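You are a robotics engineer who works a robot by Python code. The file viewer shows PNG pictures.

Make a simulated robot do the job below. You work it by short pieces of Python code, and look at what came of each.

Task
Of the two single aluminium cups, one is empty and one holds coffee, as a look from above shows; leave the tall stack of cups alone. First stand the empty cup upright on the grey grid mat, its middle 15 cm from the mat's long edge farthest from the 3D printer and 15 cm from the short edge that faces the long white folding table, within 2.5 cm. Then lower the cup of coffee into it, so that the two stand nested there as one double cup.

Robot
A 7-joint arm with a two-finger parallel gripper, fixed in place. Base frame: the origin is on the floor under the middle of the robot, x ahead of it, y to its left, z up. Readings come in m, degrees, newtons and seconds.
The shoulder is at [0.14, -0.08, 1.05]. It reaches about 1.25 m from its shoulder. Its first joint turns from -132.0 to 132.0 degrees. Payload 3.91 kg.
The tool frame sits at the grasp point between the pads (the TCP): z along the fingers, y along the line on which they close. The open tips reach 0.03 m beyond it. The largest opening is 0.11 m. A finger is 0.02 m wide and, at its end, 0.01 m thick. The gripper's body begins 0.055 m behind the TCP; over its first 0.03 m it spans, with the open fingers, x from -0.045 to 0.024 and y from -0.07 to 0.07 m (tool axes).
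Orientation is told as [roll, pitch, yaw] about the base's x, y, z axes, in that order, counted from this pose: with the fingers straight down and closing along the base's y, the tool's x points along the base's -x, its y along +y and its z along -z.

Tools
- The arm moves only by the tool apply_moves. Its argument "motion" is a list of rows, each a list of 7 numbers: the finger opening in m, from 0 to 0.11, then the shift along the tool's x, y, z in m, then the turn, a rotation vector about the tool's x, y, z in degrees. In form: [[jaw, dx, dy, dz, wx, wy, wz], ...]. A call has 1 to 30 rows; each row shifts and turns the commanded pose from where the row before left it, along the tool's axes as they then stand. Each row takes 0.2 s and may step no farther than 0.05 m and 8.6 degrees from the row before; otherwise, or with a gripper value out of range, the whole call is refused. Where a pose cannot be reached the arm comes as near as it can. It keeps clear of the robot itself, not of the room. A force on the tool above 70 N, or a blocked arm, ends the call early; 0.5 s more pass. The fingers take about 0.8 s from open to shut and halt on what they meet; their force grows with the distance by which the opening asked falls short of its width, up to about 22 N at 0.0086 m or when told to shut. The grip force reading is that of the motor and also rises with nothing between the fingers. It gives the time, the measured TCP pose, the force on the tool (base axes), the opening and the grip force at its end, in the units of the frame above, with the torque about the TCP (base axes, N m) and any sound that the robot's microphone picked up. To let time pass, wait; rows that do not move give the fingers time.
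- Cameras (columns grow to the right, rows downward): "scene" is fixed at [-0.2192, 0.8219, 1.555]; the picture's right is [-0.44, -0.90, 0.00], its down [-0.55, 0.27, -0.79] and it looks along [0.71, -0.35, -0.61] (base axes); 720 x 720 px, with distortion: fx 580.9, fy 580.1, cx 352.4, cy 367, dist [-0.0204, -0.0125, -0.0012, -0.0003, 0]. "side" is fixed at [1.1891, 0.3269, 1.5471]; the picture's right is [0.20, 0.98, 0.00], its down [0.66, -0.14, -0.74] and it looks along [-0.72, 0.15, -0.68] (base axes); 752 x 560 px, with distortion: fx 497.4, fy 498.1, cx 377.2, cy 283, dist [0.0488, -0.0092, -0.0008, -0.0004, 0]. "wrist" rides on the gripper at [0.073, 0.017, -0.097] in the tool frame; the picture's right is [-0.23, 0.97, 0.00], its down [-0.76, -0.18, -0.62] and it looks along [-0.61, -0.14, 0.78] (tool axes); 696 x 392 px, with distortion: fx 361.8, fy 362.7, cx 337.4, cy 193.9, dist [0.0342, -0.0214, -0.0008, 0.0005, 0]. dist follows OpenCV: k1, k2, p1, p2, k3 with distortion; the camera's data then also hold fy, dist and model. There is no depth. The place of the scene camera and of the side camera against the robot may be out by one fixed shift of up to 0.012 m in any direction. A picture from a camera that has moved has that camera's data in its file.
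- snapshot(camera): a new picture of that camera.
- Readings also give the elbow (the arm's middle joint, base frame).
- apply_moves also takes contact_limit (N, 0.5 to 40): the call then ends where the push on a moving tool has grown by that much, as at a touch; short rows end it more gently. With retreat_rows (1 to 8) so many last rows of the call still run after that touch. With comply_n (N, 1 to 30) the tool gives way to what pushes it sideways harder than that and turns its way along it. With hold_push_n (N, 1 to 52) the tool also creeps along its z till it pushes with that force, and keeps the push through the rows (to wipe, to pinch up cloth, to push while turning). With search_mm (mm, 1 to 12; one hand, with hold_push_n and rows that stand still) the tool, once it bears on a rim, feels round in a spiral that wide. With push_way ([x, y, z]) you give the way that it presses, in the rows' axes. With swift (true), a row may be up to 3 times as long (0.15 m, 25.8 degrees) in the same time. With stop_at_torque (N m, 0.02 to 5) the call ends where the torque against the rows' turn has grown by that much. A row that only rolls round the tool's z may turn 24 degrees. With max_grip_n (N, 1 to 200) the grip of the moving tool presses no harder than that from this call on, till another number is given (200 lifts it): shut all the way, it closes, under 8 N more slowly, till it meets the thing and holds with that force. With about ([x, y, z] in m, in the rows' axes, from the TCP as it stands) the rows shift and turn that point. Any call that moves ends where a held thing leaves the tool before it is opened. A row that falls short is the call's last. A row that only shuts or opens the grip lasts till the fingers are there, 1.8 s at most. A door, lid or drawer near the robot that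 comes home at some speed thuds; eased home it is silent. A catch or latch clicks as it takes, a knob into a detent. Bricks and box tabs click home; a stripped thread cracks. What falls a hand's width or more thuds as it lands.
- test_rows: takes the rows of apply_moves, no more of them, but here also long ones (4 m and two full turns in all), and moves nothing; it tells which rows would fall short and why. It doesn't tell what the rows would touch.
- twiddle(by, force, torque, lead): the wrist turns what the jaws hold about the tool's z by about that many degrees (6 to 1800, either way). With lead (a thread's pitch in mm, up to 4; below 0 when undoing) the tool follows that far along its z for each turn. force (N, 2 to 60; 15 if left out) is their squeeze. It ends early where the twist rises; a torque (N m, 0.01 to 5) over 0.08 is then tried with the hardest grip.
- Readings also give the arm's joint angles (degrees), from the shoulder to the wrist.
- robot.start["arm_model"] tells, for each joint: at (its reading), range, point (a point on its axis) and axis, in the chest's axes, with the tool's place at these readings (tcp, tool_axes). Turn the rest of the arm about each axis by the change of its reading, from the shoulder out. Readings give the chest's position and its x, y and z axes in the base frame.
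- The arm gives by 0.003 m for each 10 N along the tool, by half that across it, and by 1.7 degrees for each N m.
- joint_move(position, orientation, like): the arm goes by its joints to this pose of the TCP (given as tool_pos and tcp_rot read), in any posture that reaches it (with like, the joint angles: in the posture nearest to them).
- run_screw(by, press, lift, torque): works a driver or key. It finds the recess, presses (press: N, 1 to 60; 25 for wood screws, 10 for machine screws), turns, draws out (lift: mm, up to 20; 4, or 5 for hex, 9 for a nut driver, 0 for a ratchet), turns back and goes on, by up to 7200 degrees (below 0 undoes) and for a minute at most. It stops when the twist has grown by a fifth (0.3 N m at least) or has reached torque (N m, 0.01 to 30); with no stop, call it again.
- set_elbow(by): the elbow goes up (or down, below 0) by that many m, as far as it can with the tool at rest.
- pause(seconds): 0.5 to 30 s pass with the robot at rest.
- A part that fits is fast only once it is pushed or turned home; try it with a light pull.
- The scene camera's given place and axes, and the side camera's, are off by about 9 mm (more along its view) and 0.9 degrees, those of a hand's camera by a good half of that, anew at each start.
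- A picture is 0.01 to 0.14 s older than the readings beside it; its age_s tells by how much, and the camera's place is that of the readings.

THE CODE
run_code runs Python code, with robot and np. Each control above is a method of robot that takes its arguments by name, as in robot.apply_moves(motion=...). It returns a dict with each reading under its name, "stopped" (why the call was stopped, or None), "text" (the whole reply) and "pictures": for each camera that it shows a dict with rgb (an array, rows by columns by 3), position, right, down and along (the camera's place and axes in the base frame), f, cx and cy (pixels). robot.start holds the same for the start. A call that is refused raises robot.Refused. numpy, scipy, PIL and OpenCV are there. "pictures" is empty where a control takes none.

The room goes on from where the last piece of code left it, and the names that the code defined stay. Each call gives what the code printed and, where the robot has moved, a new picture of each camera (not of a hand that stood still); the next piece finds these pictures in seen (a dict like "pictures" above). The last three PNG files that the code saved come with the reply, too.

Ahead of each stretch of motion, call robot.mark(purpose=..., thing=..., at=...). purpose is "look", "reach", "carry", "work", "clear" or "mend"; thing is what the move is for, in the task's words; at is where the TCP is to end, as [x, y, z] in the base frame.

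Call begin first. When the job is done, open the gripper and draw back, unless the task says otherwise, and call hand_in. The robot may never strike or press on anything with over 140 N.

Request:
begin()

```text
The code runs in /workdir/runs/start0.
time: 0.0
tool_pos: [0.6842, 0.1662, 1.1884]
tcp_rot: [0.0, 0.0, 0.1]
force: [-0.4, 0.0, -0.6]
torque: [-0.01, 0.02, 0.02]
width: 0.1099
gripper_force: 0.1
joint angles: [-22.4, 9.2, 2.1, 107.4, -0.4, 63.5, 24.7]
elbow: [0.2598, -0.0273, 1.576]
chest position: [0.1389, 0.0003, 1.0495]
chest axes: [[1.0, -0.0002, -0.0001], [0.0002, 1.0, 0.0], [0.0001, 0.0, 1.0]]
at 0 s; pictures: scene, wrist, side
```

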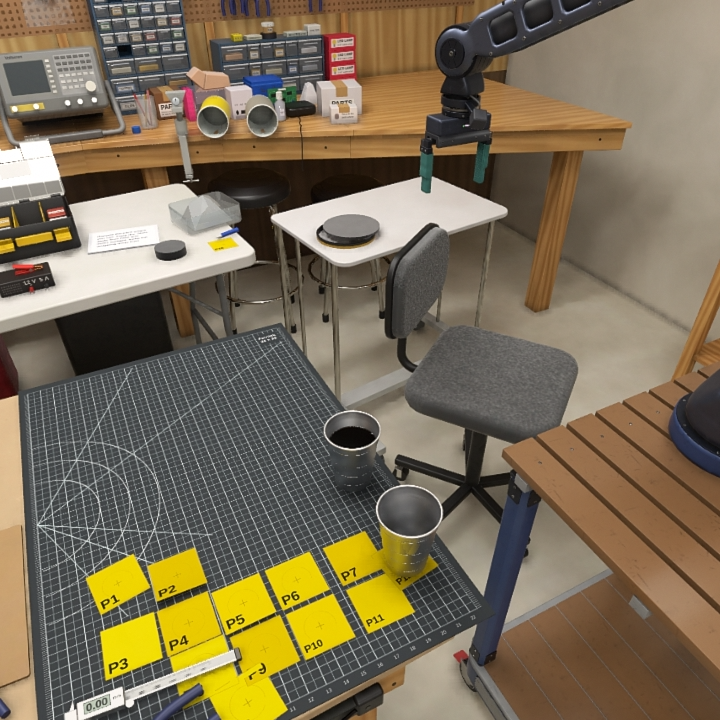

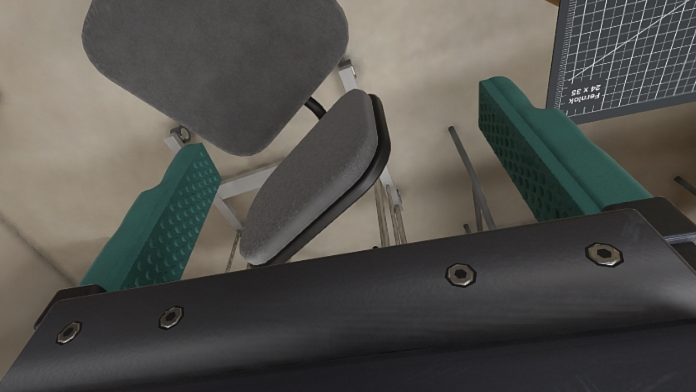

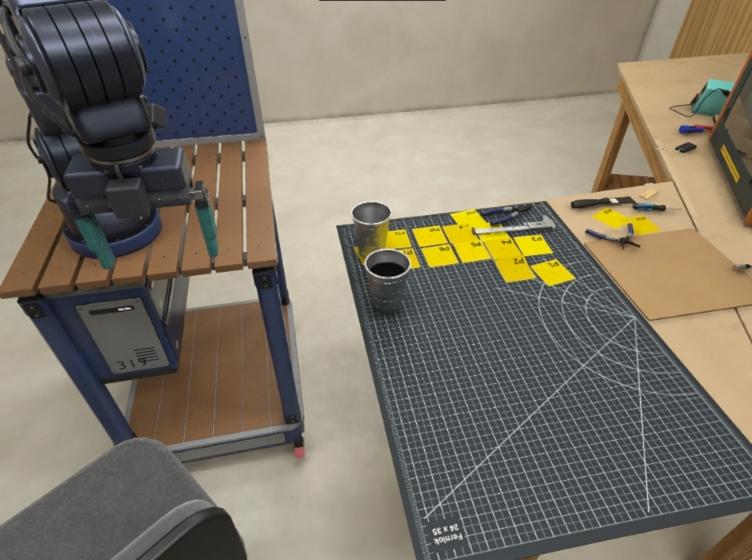

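```python
import cv2, json
from PIL import Image
s=robot.start
for k,v in s.items():
    if k!='pictures': print(k, v)
for n,p in s['pictures'].items():
    print(n,{k:v for k,v in p.items() if k!='rgb'})
    Image.fromarray(p['rgb']).save(f'{n}0.png')
def crop(rgb,box,sc,name):
    im=Image.fromarray(rgb).crop(box); im=im.resize((im.width*sc,im.height*sc),Image.BICUBIC); im.save(name)
crop(s['pictures']['scene']['rgb'],(300,390,480,600),5,'c1.png')
crop(s['pictures']['side']['rgb'],(320,185,450,330),7,'c2.png')
```

```text
stopped None
text time: 0.0
tool_pos: [0.6842, 0.1662, 1.1884]
tcp_rot: [0.0, 0.0, 0.1]
force: [-0.4, 0.0, -0.6]
torque: [-0.01, 0.02, 0.02]
width: 0.1099
gripper_force: 0.1
joint angles: [-22.4, 9.2, 2.1, 107.4, -0.4, 63.5, 24.7]
elbow: [0.2598, -0.0273, 1.576]
chest position: [0.1389, 0.0003, 1.0495]
chest axes: [[1.0, -0.0002, -0.0001], [0.0002, 1.0, 0.0], [0.0001, 0.0, 1.0]]
time 0.0
tool_pos [0.6842, 0.1662, 1.1884]
tcp_rot [0.0, 0.0, 0.1]
force [-0.4, 0.0, -0.6]
torque [-0.01, 0.02, 0.02]
width 0.1099
gripper_force 0.1
joint angles [-22.4, 9.2, 2.1, 107.4, -0.4, 63.5, 24.7]
elbow [0.2598, -0.0273, 1.576]
chest position [0.1389, 0.0003, 1.0495]
chest axes [[1.0, -0.0002, -0.0001], [0.0002, 1.0, 0.0], [0.0001, 0.0, 1.0]]
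arm_model {'at': [-22.45, 9.18, 2.08, 107.35, -0.37, 63.48, 24.68], 'range': [[-129.0, 129.0], [-84.0, 118.0], [-147.0, 147.0], [2.0, 147.0], [-164.0, 164.0], [-115.0, 115.0], [-172.0, 172.0]], 'point': [[0.0, -0.08, -0.1698], [-0.0001, -0.08, 0.0002], [0.0239, -0.0701, 0.1604], [0.1197, -0.0288, 0.527], [0.2677, 0.0389, 0.4955], [0.5438, 0.1657, 0.3439], [0.5438, 0.1657, 0.2739]], 'axis': [[0.0001, 0.0, -1.0], [-0.3819, 0.9242, 0.0], [0.1474, 0.0609, 0.9872], [-0.4147, 0.9099, 0.0057], [0.8131, 0.3734, -0.4465], [-0.4173, 0.9087, 0.0], [0.0, -0.0001, -1.0]], 'slides': [False, False, False, False, False, False, False], 'tcp': [0.5438, 0.1657, 0.1389], 'tool_axes': [[-1.0, 0.0001, 0.0], [0.0001, 1.0, -0.0001], [0.0, -0.0001, -1.0]]}
scene {'position': array([-0.2192,  0.8219,  1.555 ]), 'right': array([-0.4439, -0.8961,  0.    ]), 'down': array([-0.5461,  0.2705, -0.7928]), 'along': array([ 0.7104, -0.3519, -0.6095]), 'f': 580.9, 'cx': 352.4, 'cy': 367.0, 'fy': 580.1, 'dist': array([-0.0204, -0.0125, -0.0012, -0.0003,  0.    ]), 'model': 'radial', 'age_s': 0.042}
wrist {'position': array([0.6097, 0.1836, 1.2847]), 'right': array([2.271e-01, 9.739e-01, 1.000e-04]), 'down': array([ 0.7607, -0.1775,  0.6243]), 'along': array([ 0.6081, -0.1416, -0.7811]), 'f': 361.8, 'cx': 337.4, 'cy': 193.9, 'fy': 362.7, 'dist': array([ 0.0342, -0.0214, -0.0008,  0.0005,  0.    ]), 'model': 'radial', 'age_s': 0.026}
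side {'position': array([1.1891, 0.3269, 1.5471]), 'right': array([0.2042, 0.9789, 0.    ]), 'down': array([ 0.6632, -0.1383, -0.7356]), 'along': array([-0.7201,  0.1502, -0.6774]), 'f': 497.4, 'cx': 377.2, 'cy': 283.0, 'fy': 498.1, 'dist': array([ 0.0488, -0.0092, -0.0008, -0.0004,  0.    ]), 'model': 'radial', 'age_s': 0.077}
at 0 s; pictures: side0.png, c1.png, c2.png
```

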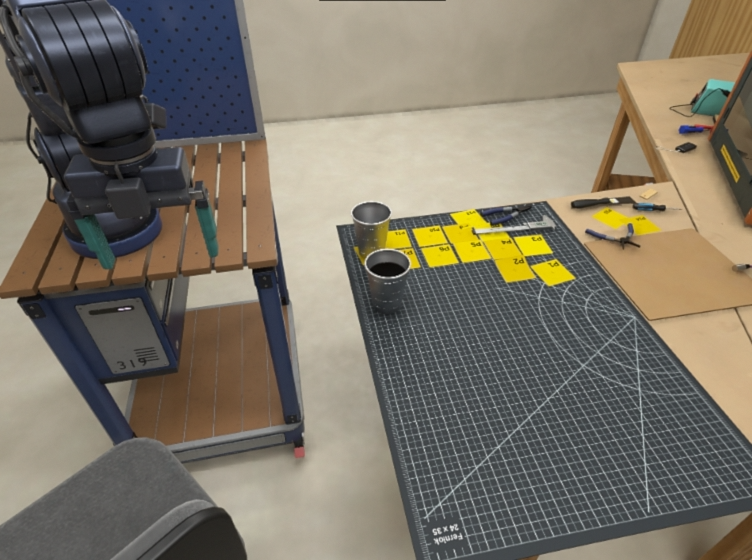

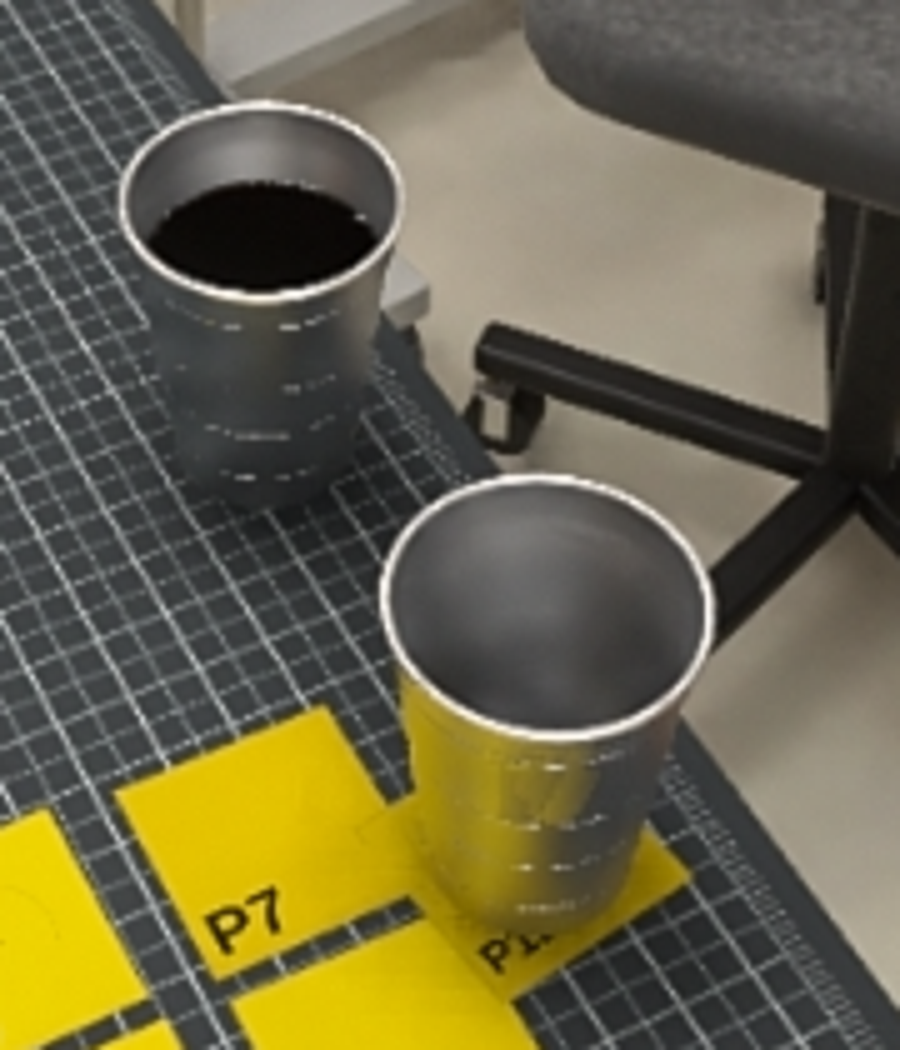

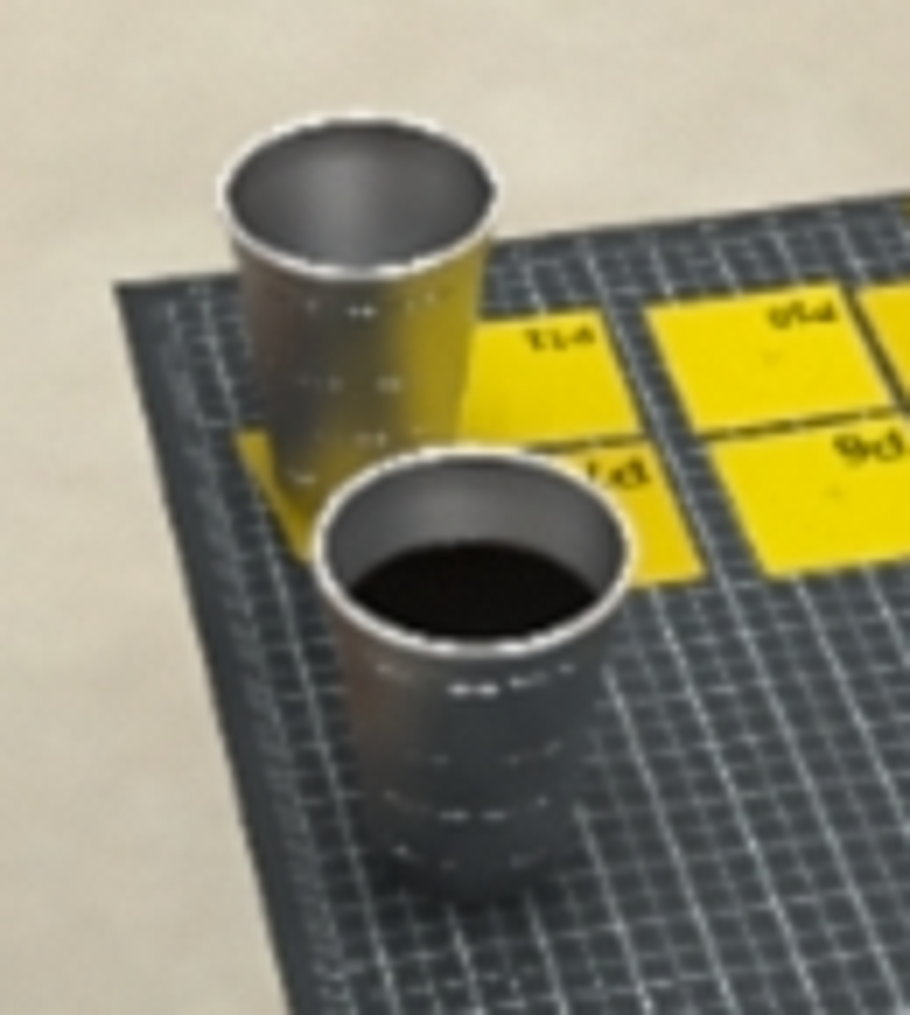

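```python
P0=s['pictures']
def KD(p):
    K=np.array([[p['f'],0,p['cx']],[0,p['fy'],p['cy']],[0,0,1.]]);return K,np.array(p['dist'],float)
def Rc(p):
    R=np.array([p['right'],p['down'],p['along']],float).T
    u,_,vt=np.linalg.svd(R);return u@vt
def ray(p,uv):
    K,D=KD(p);x=cv2.undistortPoints(np.array(uv,float).reshape(-1,1,2),K,D).reshape(-1,2)
    d=np.c_[x,np.ones(len(x))]@Rc(p).T
    d/=np.linalg.norm(d,axis=1,keepdims=True)
    return d if np.ndim(uv)>1 else d[0]
def proj(p,X):
    K,D=KD(p);X=np.array(X,float);Y=(X.reshape(-1,3)-p['position'])@Rc(p)
    uv,_=cv2.projectPoints(Y.reshape(-1,1,3),np.zeros(3),np.zeros(3),K,D)
    uv=uv.reshape(-1,2);return uv if X.ndim>1 else uv[0]
def onz(p,uv,z):
    d=ray(p,uv);o=np.array(p['position'])
    t=(z-o[2])/d[...,2]
    return o+d*t[...,None] if d.ndim>1 else o+d*t
def tri(obs):
    A=np.zeros((3,3));b=np.zeros(3)
    for p,uv in obs:
        d=ray(p,uv);M=np.eye(3)-np.outer(d,d);A+=M;b+=M@p['position']
    X=np.linalg.solve(A,b)
    return X,[np.linalg.norm(np.cross(X-p['position'],ray(p,uv))) for p,uv in obs]
from PIL import ImageDraw
def tile(rgb,c,r=20,sc=10):
    x,y=c
    im=Image.fromarray(rgb).crop((x-r,y-r,x+r,y+r)).resize((2*r*sc,2*r*sc),Image.BICUBIC)
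    d=ImageDraw.Draw(im)
    for i in range(x-r,x+r):
        if i%10==0: d.line([((i-x+r+.5)*sc,0),((i-x+r+.5)*sc,10)],fill='red'); d.text(((i-x+r+.5)*sc+2,10),str(i),fill='red')
    for i in range(y-r,y+r):
        if i%10==0: d.line([(0,(i-y+r+.5)*sc),(10,(i-y+r+.5)*sc)],fill='red'); d.text((12,(i-y+r+.5)*sc-4),str(i),fill='red')
    return im
def sheet(ims,n,name):
    w,h=ims[0].size;m=(len(ims)+n-1)//n
    S=Image.new('RGB',(w*n,h*m))
    for i,im in enumerate(ims):S.paste(im,((i%n)*w,(i//n)*h))
    S.save(name)
sc=P0['scene'];sd=P0['side'];wr=P0['wrist']
sheet([tile(sc['rgb'],(281,324)),tile(sc['rgb'],(20,391)),tile(sc['rgb'],(495,611)),tile(sd['rgb'],(336,225)),tile(sd['rgb'],(546,201)),tile(sd['rgb'],(425,540))],3,'c1.png')
sheet([tile(sc['rgb'],(40,524)),tile(sc['rgb'],(131,370)),tile(sc['rgb'],(278,345)),tile(sd['rgb'],(635,318)),tile(sd['rgb'],(648,510)),tile(sd['rgb'],(425,517))],3,'c2.png')
print(tri([(sc,(495,611)),(sd,(336,225))]))
print(tri([(sc,(38,524)),(sd,(635,318))]))
print(tri([(sc,(352,429.5)),(sd,(387.3,263))]))
print(tri([(sc,(409,511)),(sd,(371,212.5))]))
```

```text
(array([0.09459696, 0.43757036, 0.75368594]), [np.float64(0.004333504636559582), np.float64(0.004333504636559577)])
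(array([0.56536706, 1.0293655 , 0.74865175]), [np.float64(0.000905010888002145), np.float64(0.0009050108880021108)])
(array([0.41859199, 0.5079748 , 0.87530178]), [np.float64(0.0011510880852172692), np.float64(0.0011510880852171525)])
(array([0.22954312, 0.50999705, 0.87401415]), [np.float64(0.002150609100855558), np.float64(0.0021506091008553965)])
at 0 s; pictures: c1.png, c2.png
```

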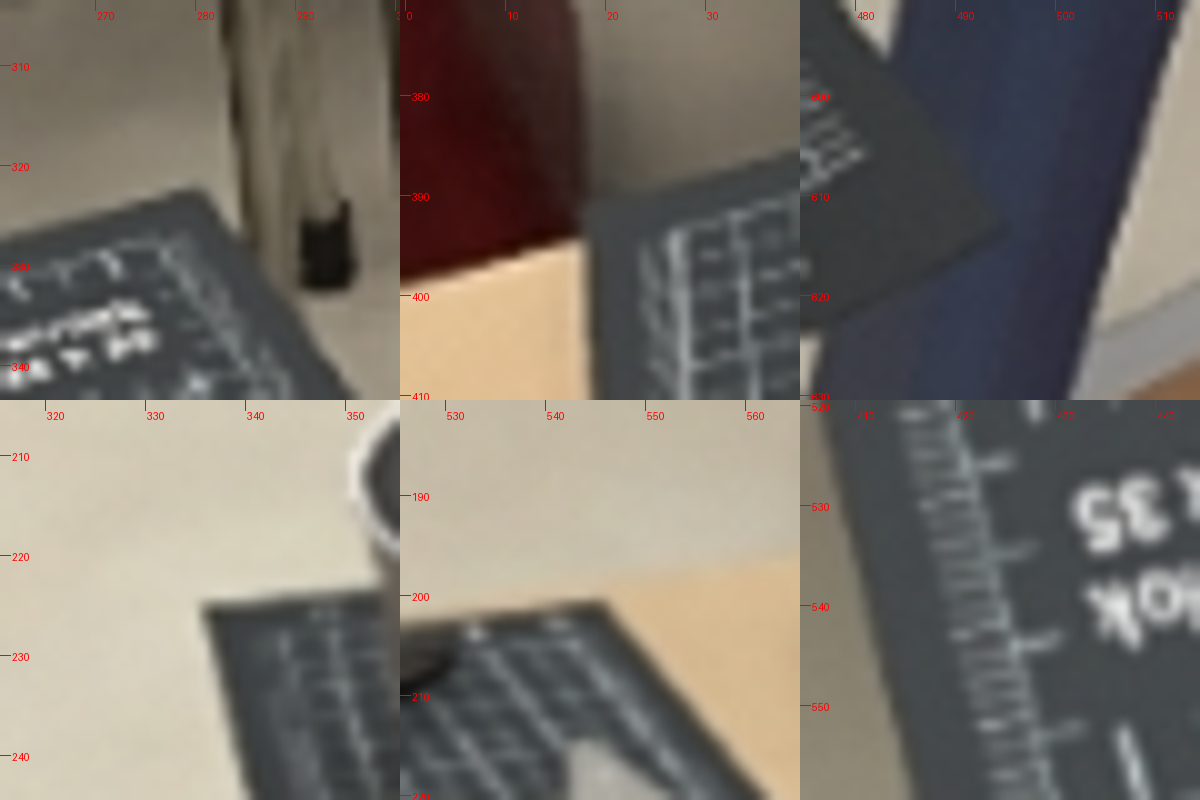

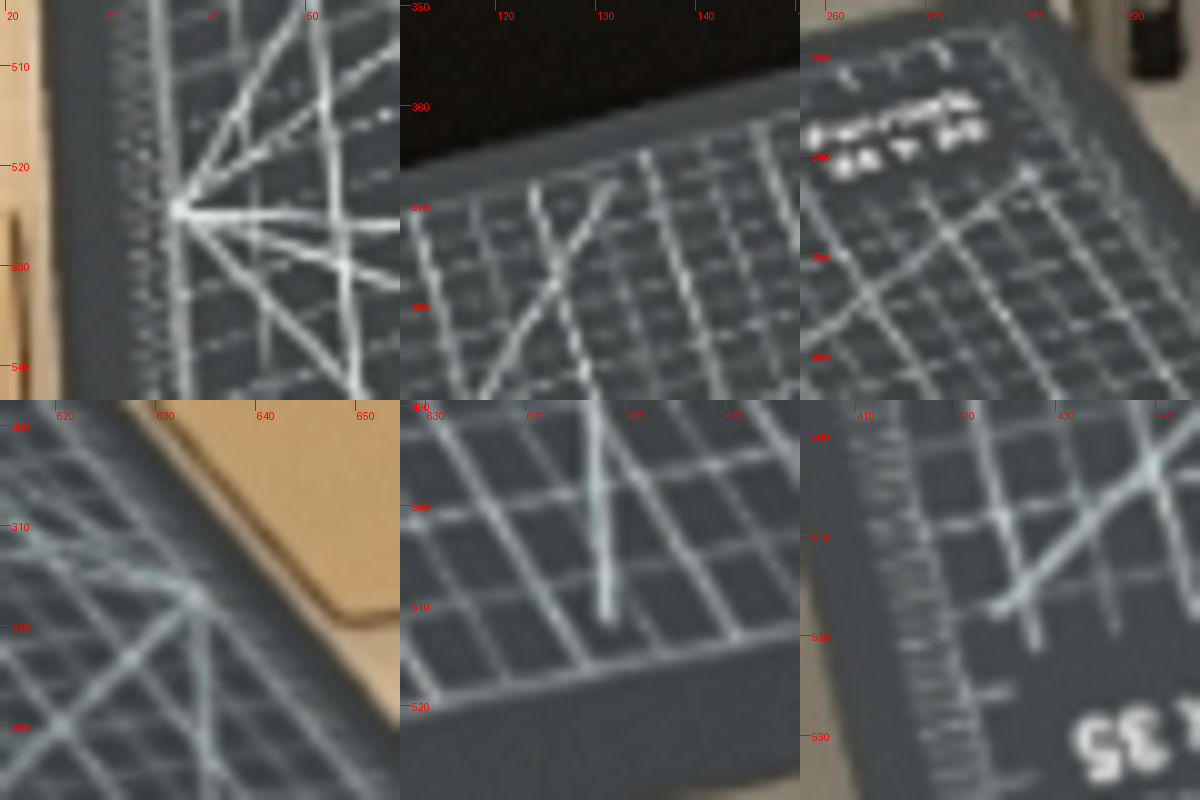

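```python
pairs=[((495.3,613.2),(335.5,224.7)),((37.2,524.3),(634.2,317)),((131.8,367.5),(648.2,511.8)),((281,341.3),(423.5,517.7))]
for a,b in pairs: print(tri([(sc,a),(sd,b)]))
for z in (0.75,):
    print(onz(sc,[(280.5,322.2),(17.7,390.7),(495.3,613.2)],z))
    print(onz(sd,[(335.5,224.7),(546,200.5),(416,559),(406.5,520)],z))
def rect(p,z,x0,x1,y0,y1,res):
    # image: right = -y?, up=+x  (seen from above)
    xs=np.arange(x1,x0,-res);ys=np.arange(y1,y0,-res)
    Y,X=np.meshgrid(ys,xs)
    W=np.c_[X.ravel(),Y.ravel(),np.full(X.size,z)]
    C=(W-p['position'])@Rc(p)
    x=C[:,0]/C[:,2];y=C[:,1]/C[:,2];r2=x*x+y*y
    k1,k2,p1,p2,k3=p['dist']
    f=1+k1*r2+k2*r2*r2
    u=(x*f+2*p1*x*y+p2*(r2+2*x*x))*p['f']+p['cx'];v=(y*f+p1*(r2+2*y*y)+2*p2*x*y)*p['fy']+p['cy']
    bad=(C[:,2]<=0)|(r2>1.6);u[bad]=-10
    return cv2.remap(p['rgb'],u.reshape(X.shape).astype('f4'),v.reshape(X.shape).astype('f4'),cv2.INTER_CUBIC)
a=rect(sc,.75,0,1.1,.35,1.15,.001);b=rect(sd,.75,0,1.1,.35,1.15,.001)
Image.fromarray(np.hstack([a,b])).save('c1.png')
crop(wr['rgb'],(520,0,696,140),6,'c2.png')
crop(sd['rgb'],(560,30,752,330),4,'c3.png')
```

```text
(array([0.09190765, 0.43753927, 0.75233686]), [np.float64(0.0032765690263914984), np.float64(0.003276569026391559)])
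(array([0.56327924, 1.02941575, 0.74997575]), [np.float64(3.118423524844254e-05), np.float64(3.118423524828421e-05)])
(array([0.9419723 , 0.80895742, 0.74924863]), [np.float64(0.0008645287120564716), np.float64(0.0008645287120568368)])
(array([0.88429698, 0.46549816, 0.75145651]), [np.float64(0.001520744502613937), np.float64(0.0015207445026139573)])
[[0.96650385 0.43738539 0.75      ]
 [0.96551505 1.04714866 0.75      ]
 [0.09216284 0.43298367 0.75      ]]
[[0.09112916 0.44066379 0.75      ]
 [0.10006956 1.04741681 0.75      ]
 [0.93705038 0.43762767 0.75      ]
 [0.88124904 0.43757268 0.75      ]]
at 0 s; pictures: c1.png, c2.png, c3.png
```

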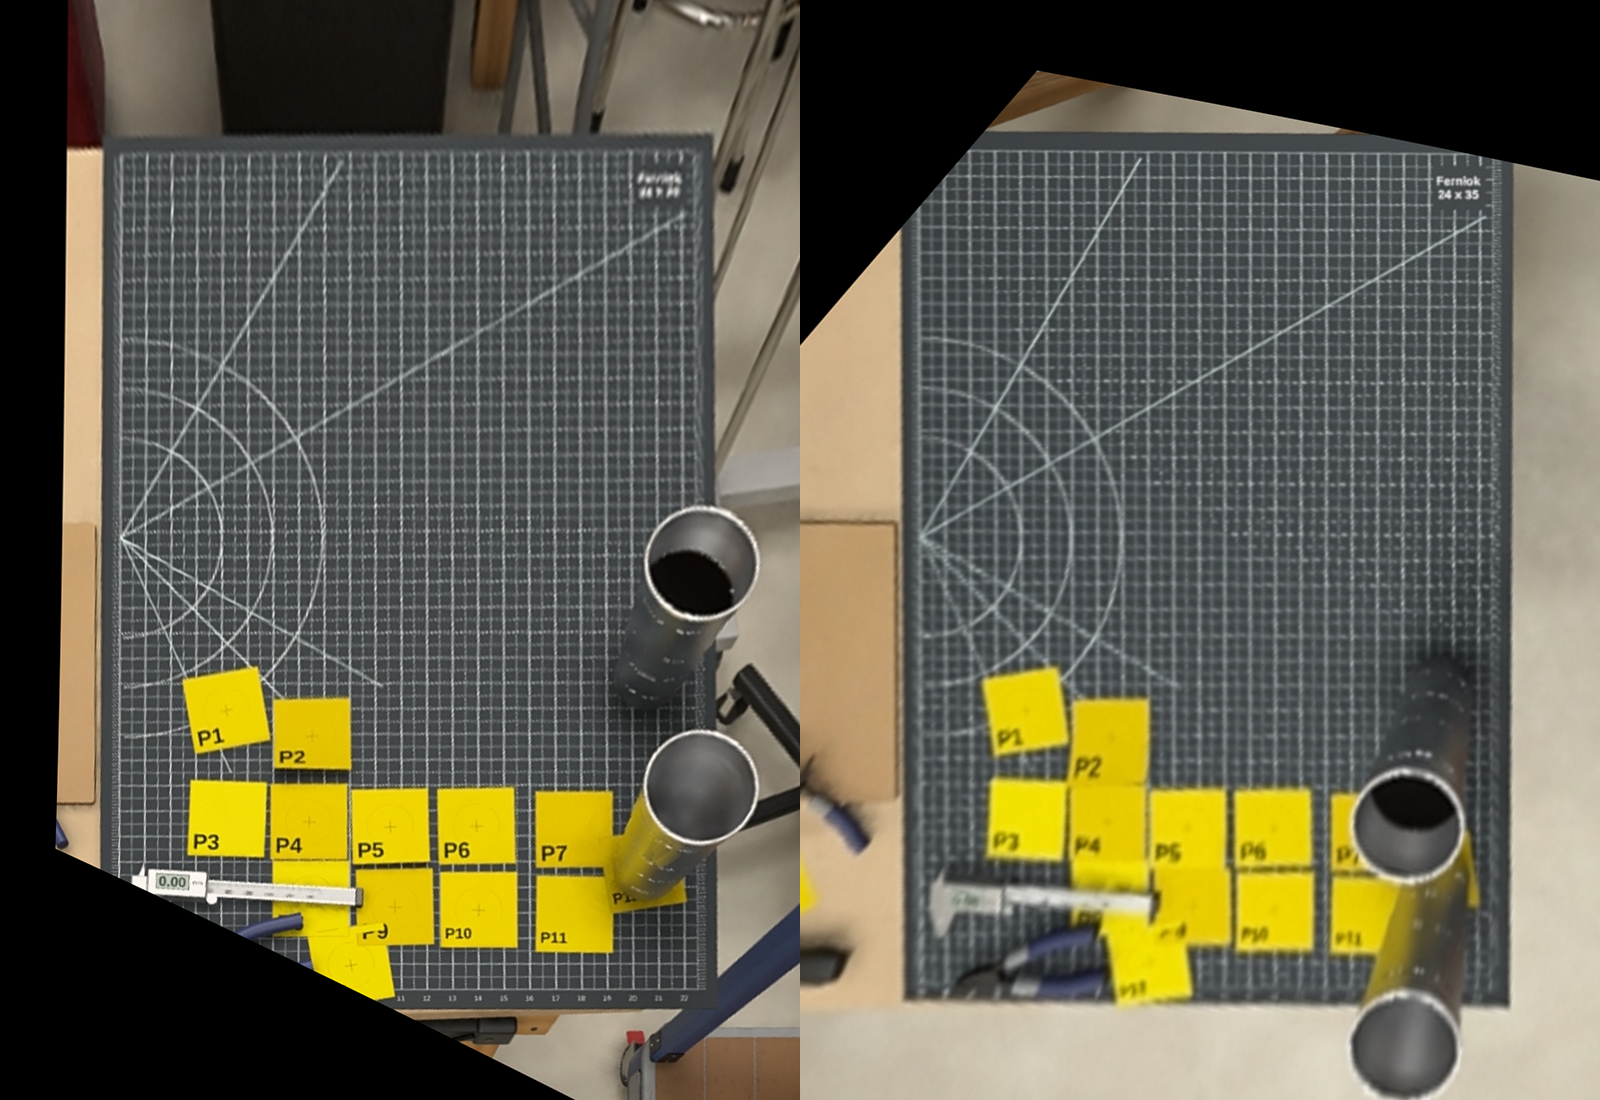

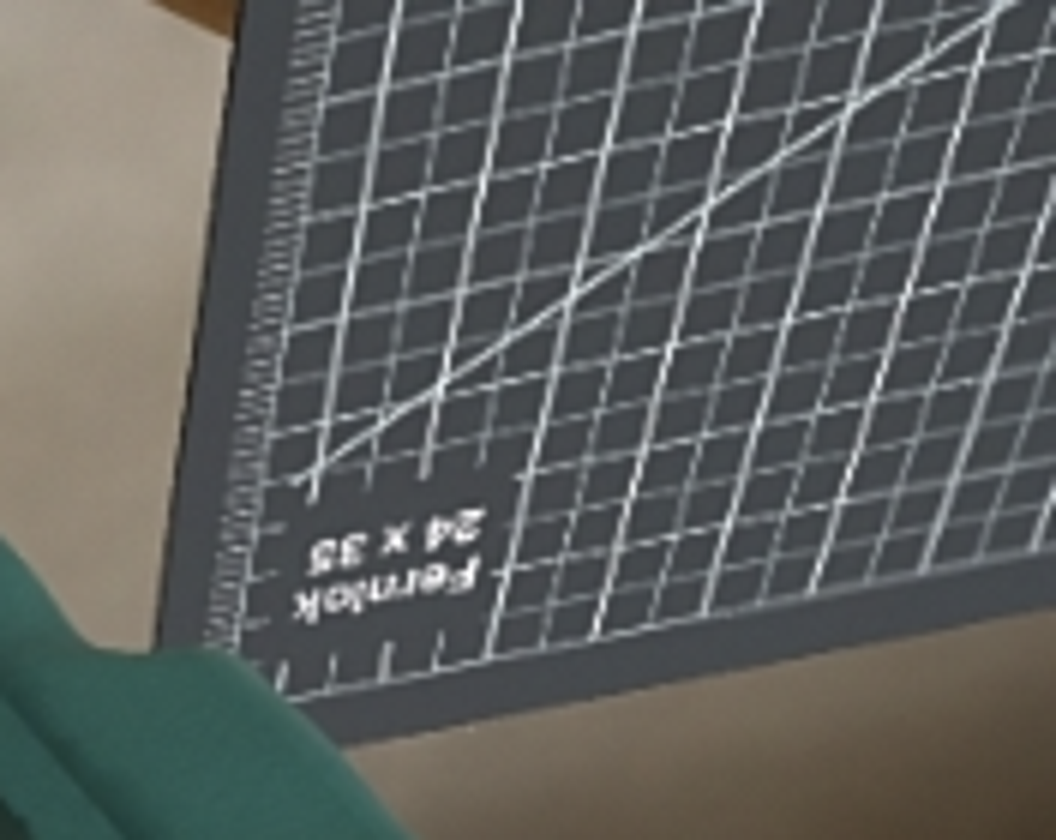

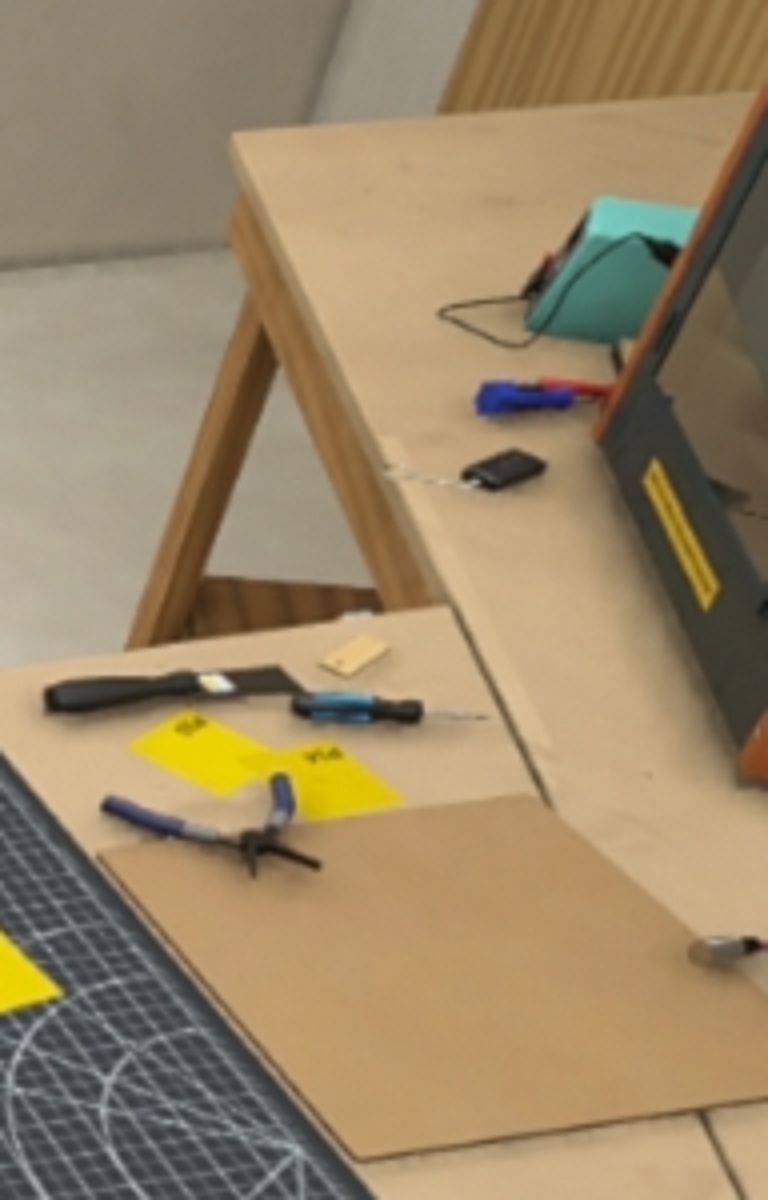

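```python
from scipy.optimize import least_squares
from scipy.ndimage import map_coordinates
from scipy.spatial.transform import Rotation as Rot
def circ(c,r,n=72,a0=0,a1=360):
    t=np.radians(np.linspace(a0,a1,n,endpoint=False));return np.c_[c[0]+r*np.cos(t),c[1]+r*np.sin(t),np.full(n,c[2])]
def rimpts(p,c,r,w=0.008,n=72,thr=150):
    g=p['rgb'].astype(float).min(2);out=[]
    for t in np.linspace(0,2*np.pi,n,endpoint=False):
        rs=np.linspace(r-w,r+w,81)
        uv=proj(p,np.c_[c[0]+rs*np.cos(t),c[1]+rs*np.sin(t),np.full(81,c[2])])
        if uv.min()<1 or uv[:,0].max()>g.shape[1]-2 or uv[:,1].max()>g.shape[0]-2: continue
        v=map_coordinates(g,[uv[:,1],uv[:,0]],order=3);i=v.argmax()
        if v[i]>thr and 2<i<78: out.append(uv[i])
    return np.array(out)
def fitrim(obs,c,r):
    def f(q): return np.concatenate([np.linalg.norm(onz(p,uv,q[2])[:,:2]-q[:2],axis=1)-q[3] for p,uv in obs])
    o=least_squares(f,[*c,r],loss='soft_l1',f_scale=.001);return o.x,np.std(o.fun)
RIM={}
for nm,c in (('E',[.2295,.51,.874]),('C',[.4186,.508,.875])):
    obs=[(p,rimpts(p,c,.046)) for p in (sc,sd)]
    RIM[nm]=obs
    print(nm,[len(o[1]) for o in obs],fitrim(obs,c,.046))
    for p,uv in obs:
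        X=onz(p,uv,.874)[:,:2]
        o=least_squares(lambda q:np.linalg.norm(X-q[:2],axis=1)-q[2],[c[0],c[1],.046],loss='soft_l1',f_scale=.0005);print('  ',o.x,np.std(o.fun))
R0=np.diag([-1.,1,-1])
def Rtool(rpy): return Rot.from_euler('xyz',rpy,degrees=True).as_matrix()@R0
def fingerpts(r):
    R=Rtool(r['tcp_rot']);w=r['width']/2;L=[]
    for sg in (-1,1):
        for x in (-.01,.01):
            for y in (w,w+.01):
                L.append(np.array(r['tool_pos'])+R@[x,sg*y,.03])
    return np.array(L)
def overlay(p,box,scl,sets,name=None):
    im=Image.fromarray(p['rgb']).crop(box);im=im.resize((im.width*scl,im.height*scl),Image.BICUBIC);d=ImageDraw.Draw(im)
    for X,col in sets:
        uv=proj(p,X) if X.shape[1]==3 else X
        for u,v in uv:
            x=(u-box[0]+.5)*scl;y=(v-box[1]+.5)*scl;d.ellipse([x-1.5,y-1.5,x+1.5,y+1.5],fill=col)
    if name: im.save(name)
    return im
F=fingerpts(s)
overlay(sc,(405,110,505,205),10,[(F,'red')],'c1.png')
overlay(sd,(60,170,235,285),7,[(F,'red')],'c2.png')
overlay(wr,(100,40,640,260),3,[(F,'red')],'c3.png')
```

```text
E [72, 67] (array([0.23029229, 0.50918558, 0.87614903, 0.04697995]), np.float64(0.0016687544337595358))
   [0.23130458 0.50679619 0.0471703 ] 0.00022894123264912764
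   [0.2277849  0.51237362 0.04708168] 0.0014354340685221784
C [72, 68] (array([0.418848  , 0.50800577, 0.87621019, 0.04645945]), np.float64(0.0008656348853931841))
   [0.42061928 0.50591616 0.04697266] 0.00029525258101776236
   [0.41662471 0.5095494  0.04641626] 0.0003348388634530288
at 0 s; pictures: c1.png, c2.png, c3.png
```

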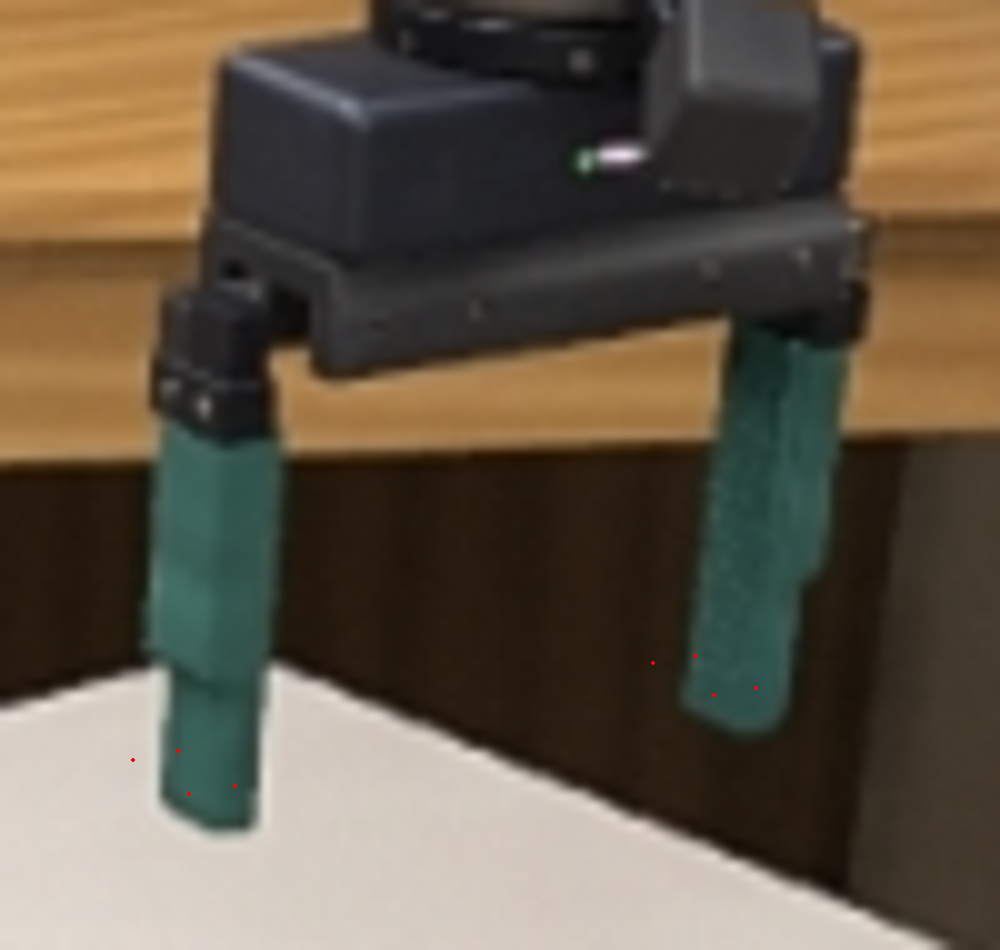

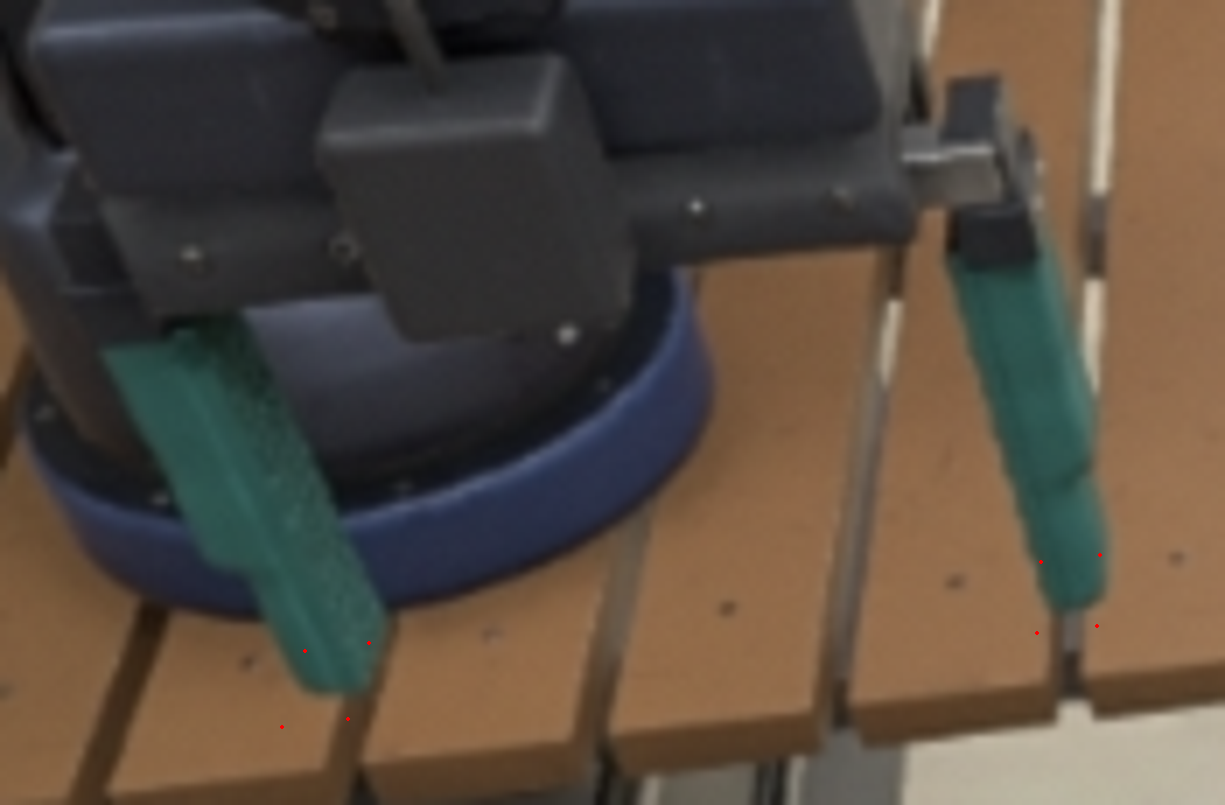

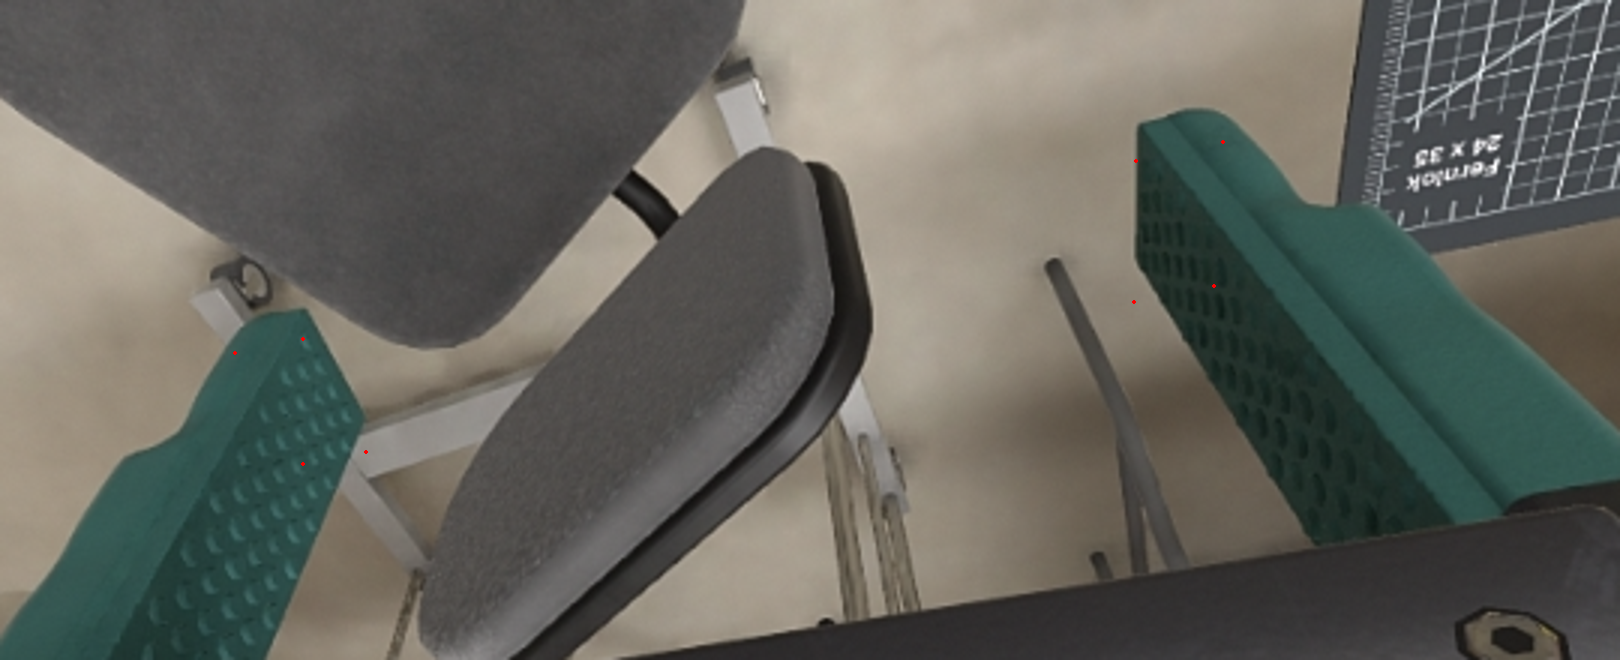

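```python
from scipy.special import comb
last=s
LOG=[]
def bez(ctrl,n=400):
    ctrl=np.array(ctrl,float);m=len(ctrl)-1;t=np.linspace(0,1,n)[:,None]
    return sum(comb(m,i)*t**i*(1-t)**(m-i)*ctrl[i] for i in range(m+1))
def mkrows(path,n,jaw,rpy0=None,rpy1=None,prof='cos'):
    path=np.array(path,float)
    L=np.r_[0,np.cumsum(np.linalg.norm(np.diff(path,axis=0),axis=1))]
    t=np.linspace(0,1,n+1)
    u={'cos':(1-np.cos(np.pi*t))/2,'mj':10*t**3-15*t**4+6*t**5,'lin':t}[prof]
    P=np.c_[[np.interp(u*L[-1],L,path[:,i]) for i in range(3)]].T
    Ra=Rtool(last['tcp_rot'] if rpy0 is None else rpy0);Rb=Ra if rpy1 is None else Rtool(rpy1)
    w=Rot.from_matrix(Ra.T@Rb).as_rotvec()
    rows=[]
    for i in range(n):
        R=Ra@Rot.from_rotvec(w*u[i]).as_matrix()
        rows.append([float(jaw),*map(float,R.T@(P[i+1]-P[i])),*map(float,np.degrees(w*(u[i+1]-u[i])))])
    return rows
def go(rows,**k):
    global last
    last=robot.apply_moves(motion=rows,**k);LOG.append(last);print(last['text']);print('stopped',last['stopped']);return last
p0=np.array(s['tool_pos']);H1=np.array([.230,.509,.955])
rows=mkrows(bez([p0,[.30,.46,1.13],H1+[0,0,.09],H1]),24,.11,rpy1=[0,0,0])
print(max(np.linalg.norm(r[1:4]) for r in rows))
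t=robot.test_rows(motion=rows);print(t['text'])
```

```text
0.042695129194435535
every row is in reach
at 0 s; pictures: scene, wrist, side
```

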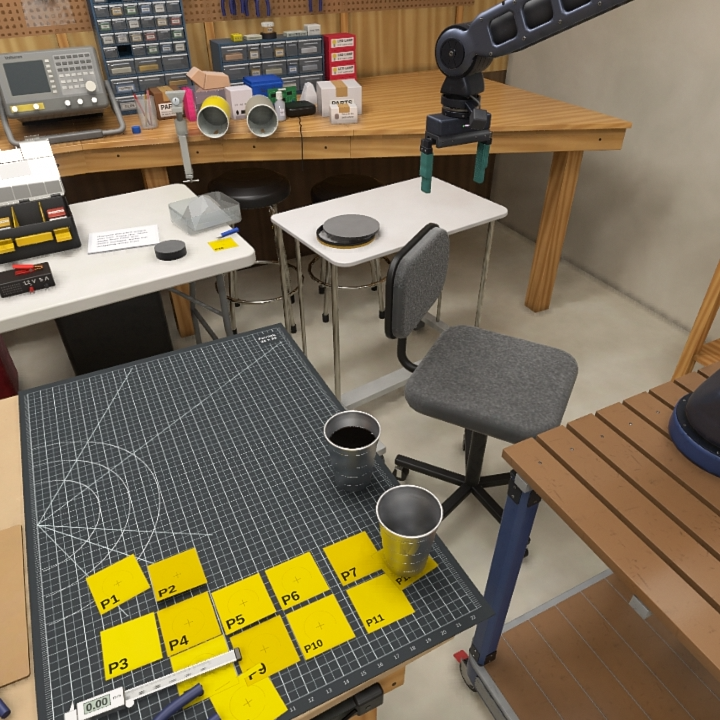

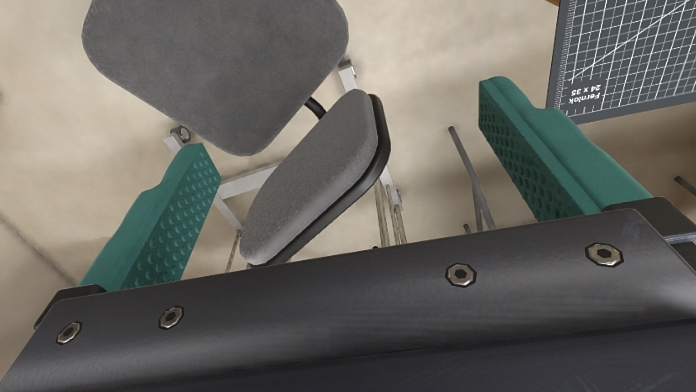

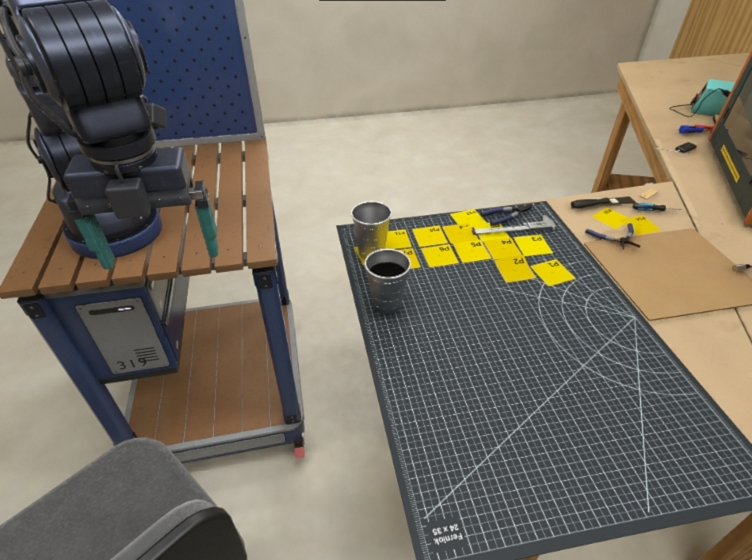

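```python
robot.mark(purpose="reach",thing="the empty cup",at=H1.tolist())
r1=go(rows)
print(r1['pictures'].keys())
```

```text
time: 5.2
tool_pos: [0.2299, 0.5101, 0.9551]
tcp_rot: [0.0, 0.0, 0.1]
force: [0.8, 0.2, 0.1]
torque: [0.01, -0.03, 0.01]
width: 0.1099
gripper_force: 0.0
joint angles: [-63.4, 24.8, 21.4, 119.0, -14.2, 38.6, 94.2]
elbow: [0.247, 0.1634, 1.5233]
joints allow a turn about the tool's z of: [130.0, -310.0]
chest position: [0.1388, 0.0003, 1.0495]
chest axes: [[1.0, -0.0002, 0.0], [0.0002, 1.0, 0.0], [0.0, 0.0, 1.0]]
stopped None
dict_keys([])
at 5 s; pictures: scene, wrist, side
```

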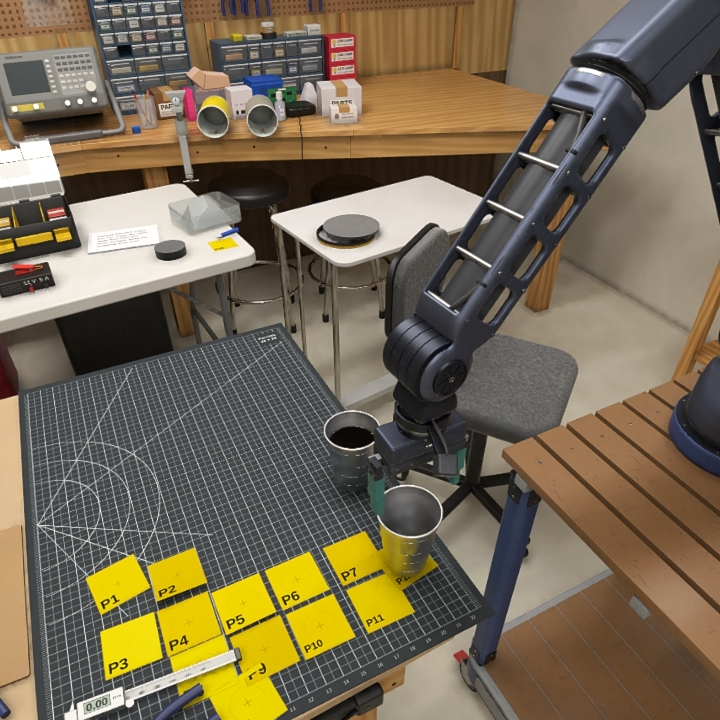

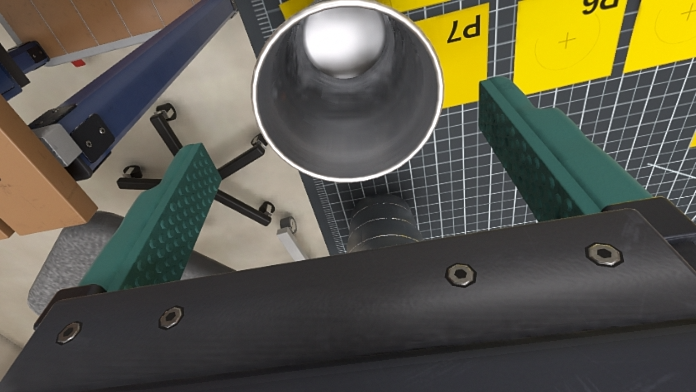

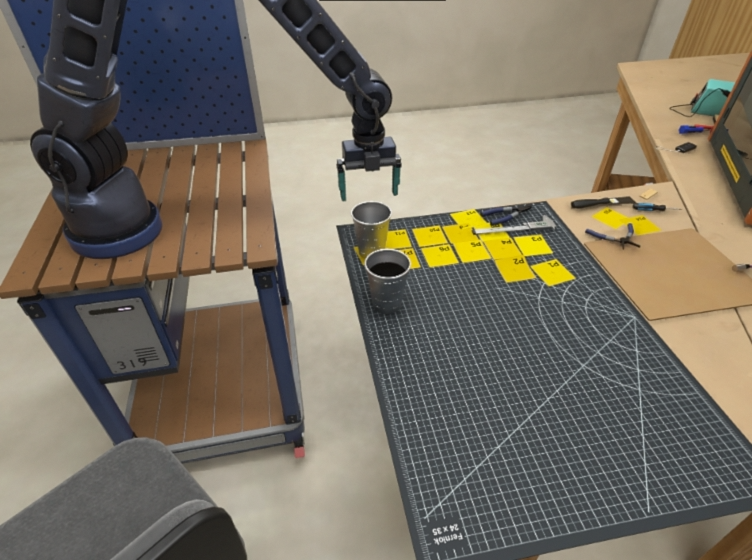

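```python
P1=dict(seen)
sc1,sd1,wr1=P1['scene'],P1['side'],P1['wrist']
print({k:v for k,v in wr1.items() if k!='rgb'})
F1=fingerpts(r1)
E=circ([.2303,.5092,.876],.047)
overlay(sc1,(350,430,480,560),8,[(F1,'red'),(E,'lime')],'c1.png')
overlay(sd1,(325,140,425,240),10,[(F1,'red'),(E,'lime')],'c2.png')
overlay(wr1,(150,0,696,260),3,[(F1,'red'),(E,'lime')],'c3.png')
```

```text
{'position': array([0.1556, 0.5262, 1.0523]), 'right': array([ 0.2277,  0.9738, -0.001 ]), 'down': array([ 0.7618, -0.1775,  0.623 ]), 'along': array([ 0.6064, -0.1426, -0.7823]), 'f': 361.8, 'cx': 337.4, 'cy': 193.9, 'fy': 362.7, 'dist': array([ 0.0342, -0.0214, -0.0008,  0.0005,  0.    ]), 'model': 'radial', 'age_s': 0.037}
at 5 s; pictures: c1.png, c2.png, c3.png
```

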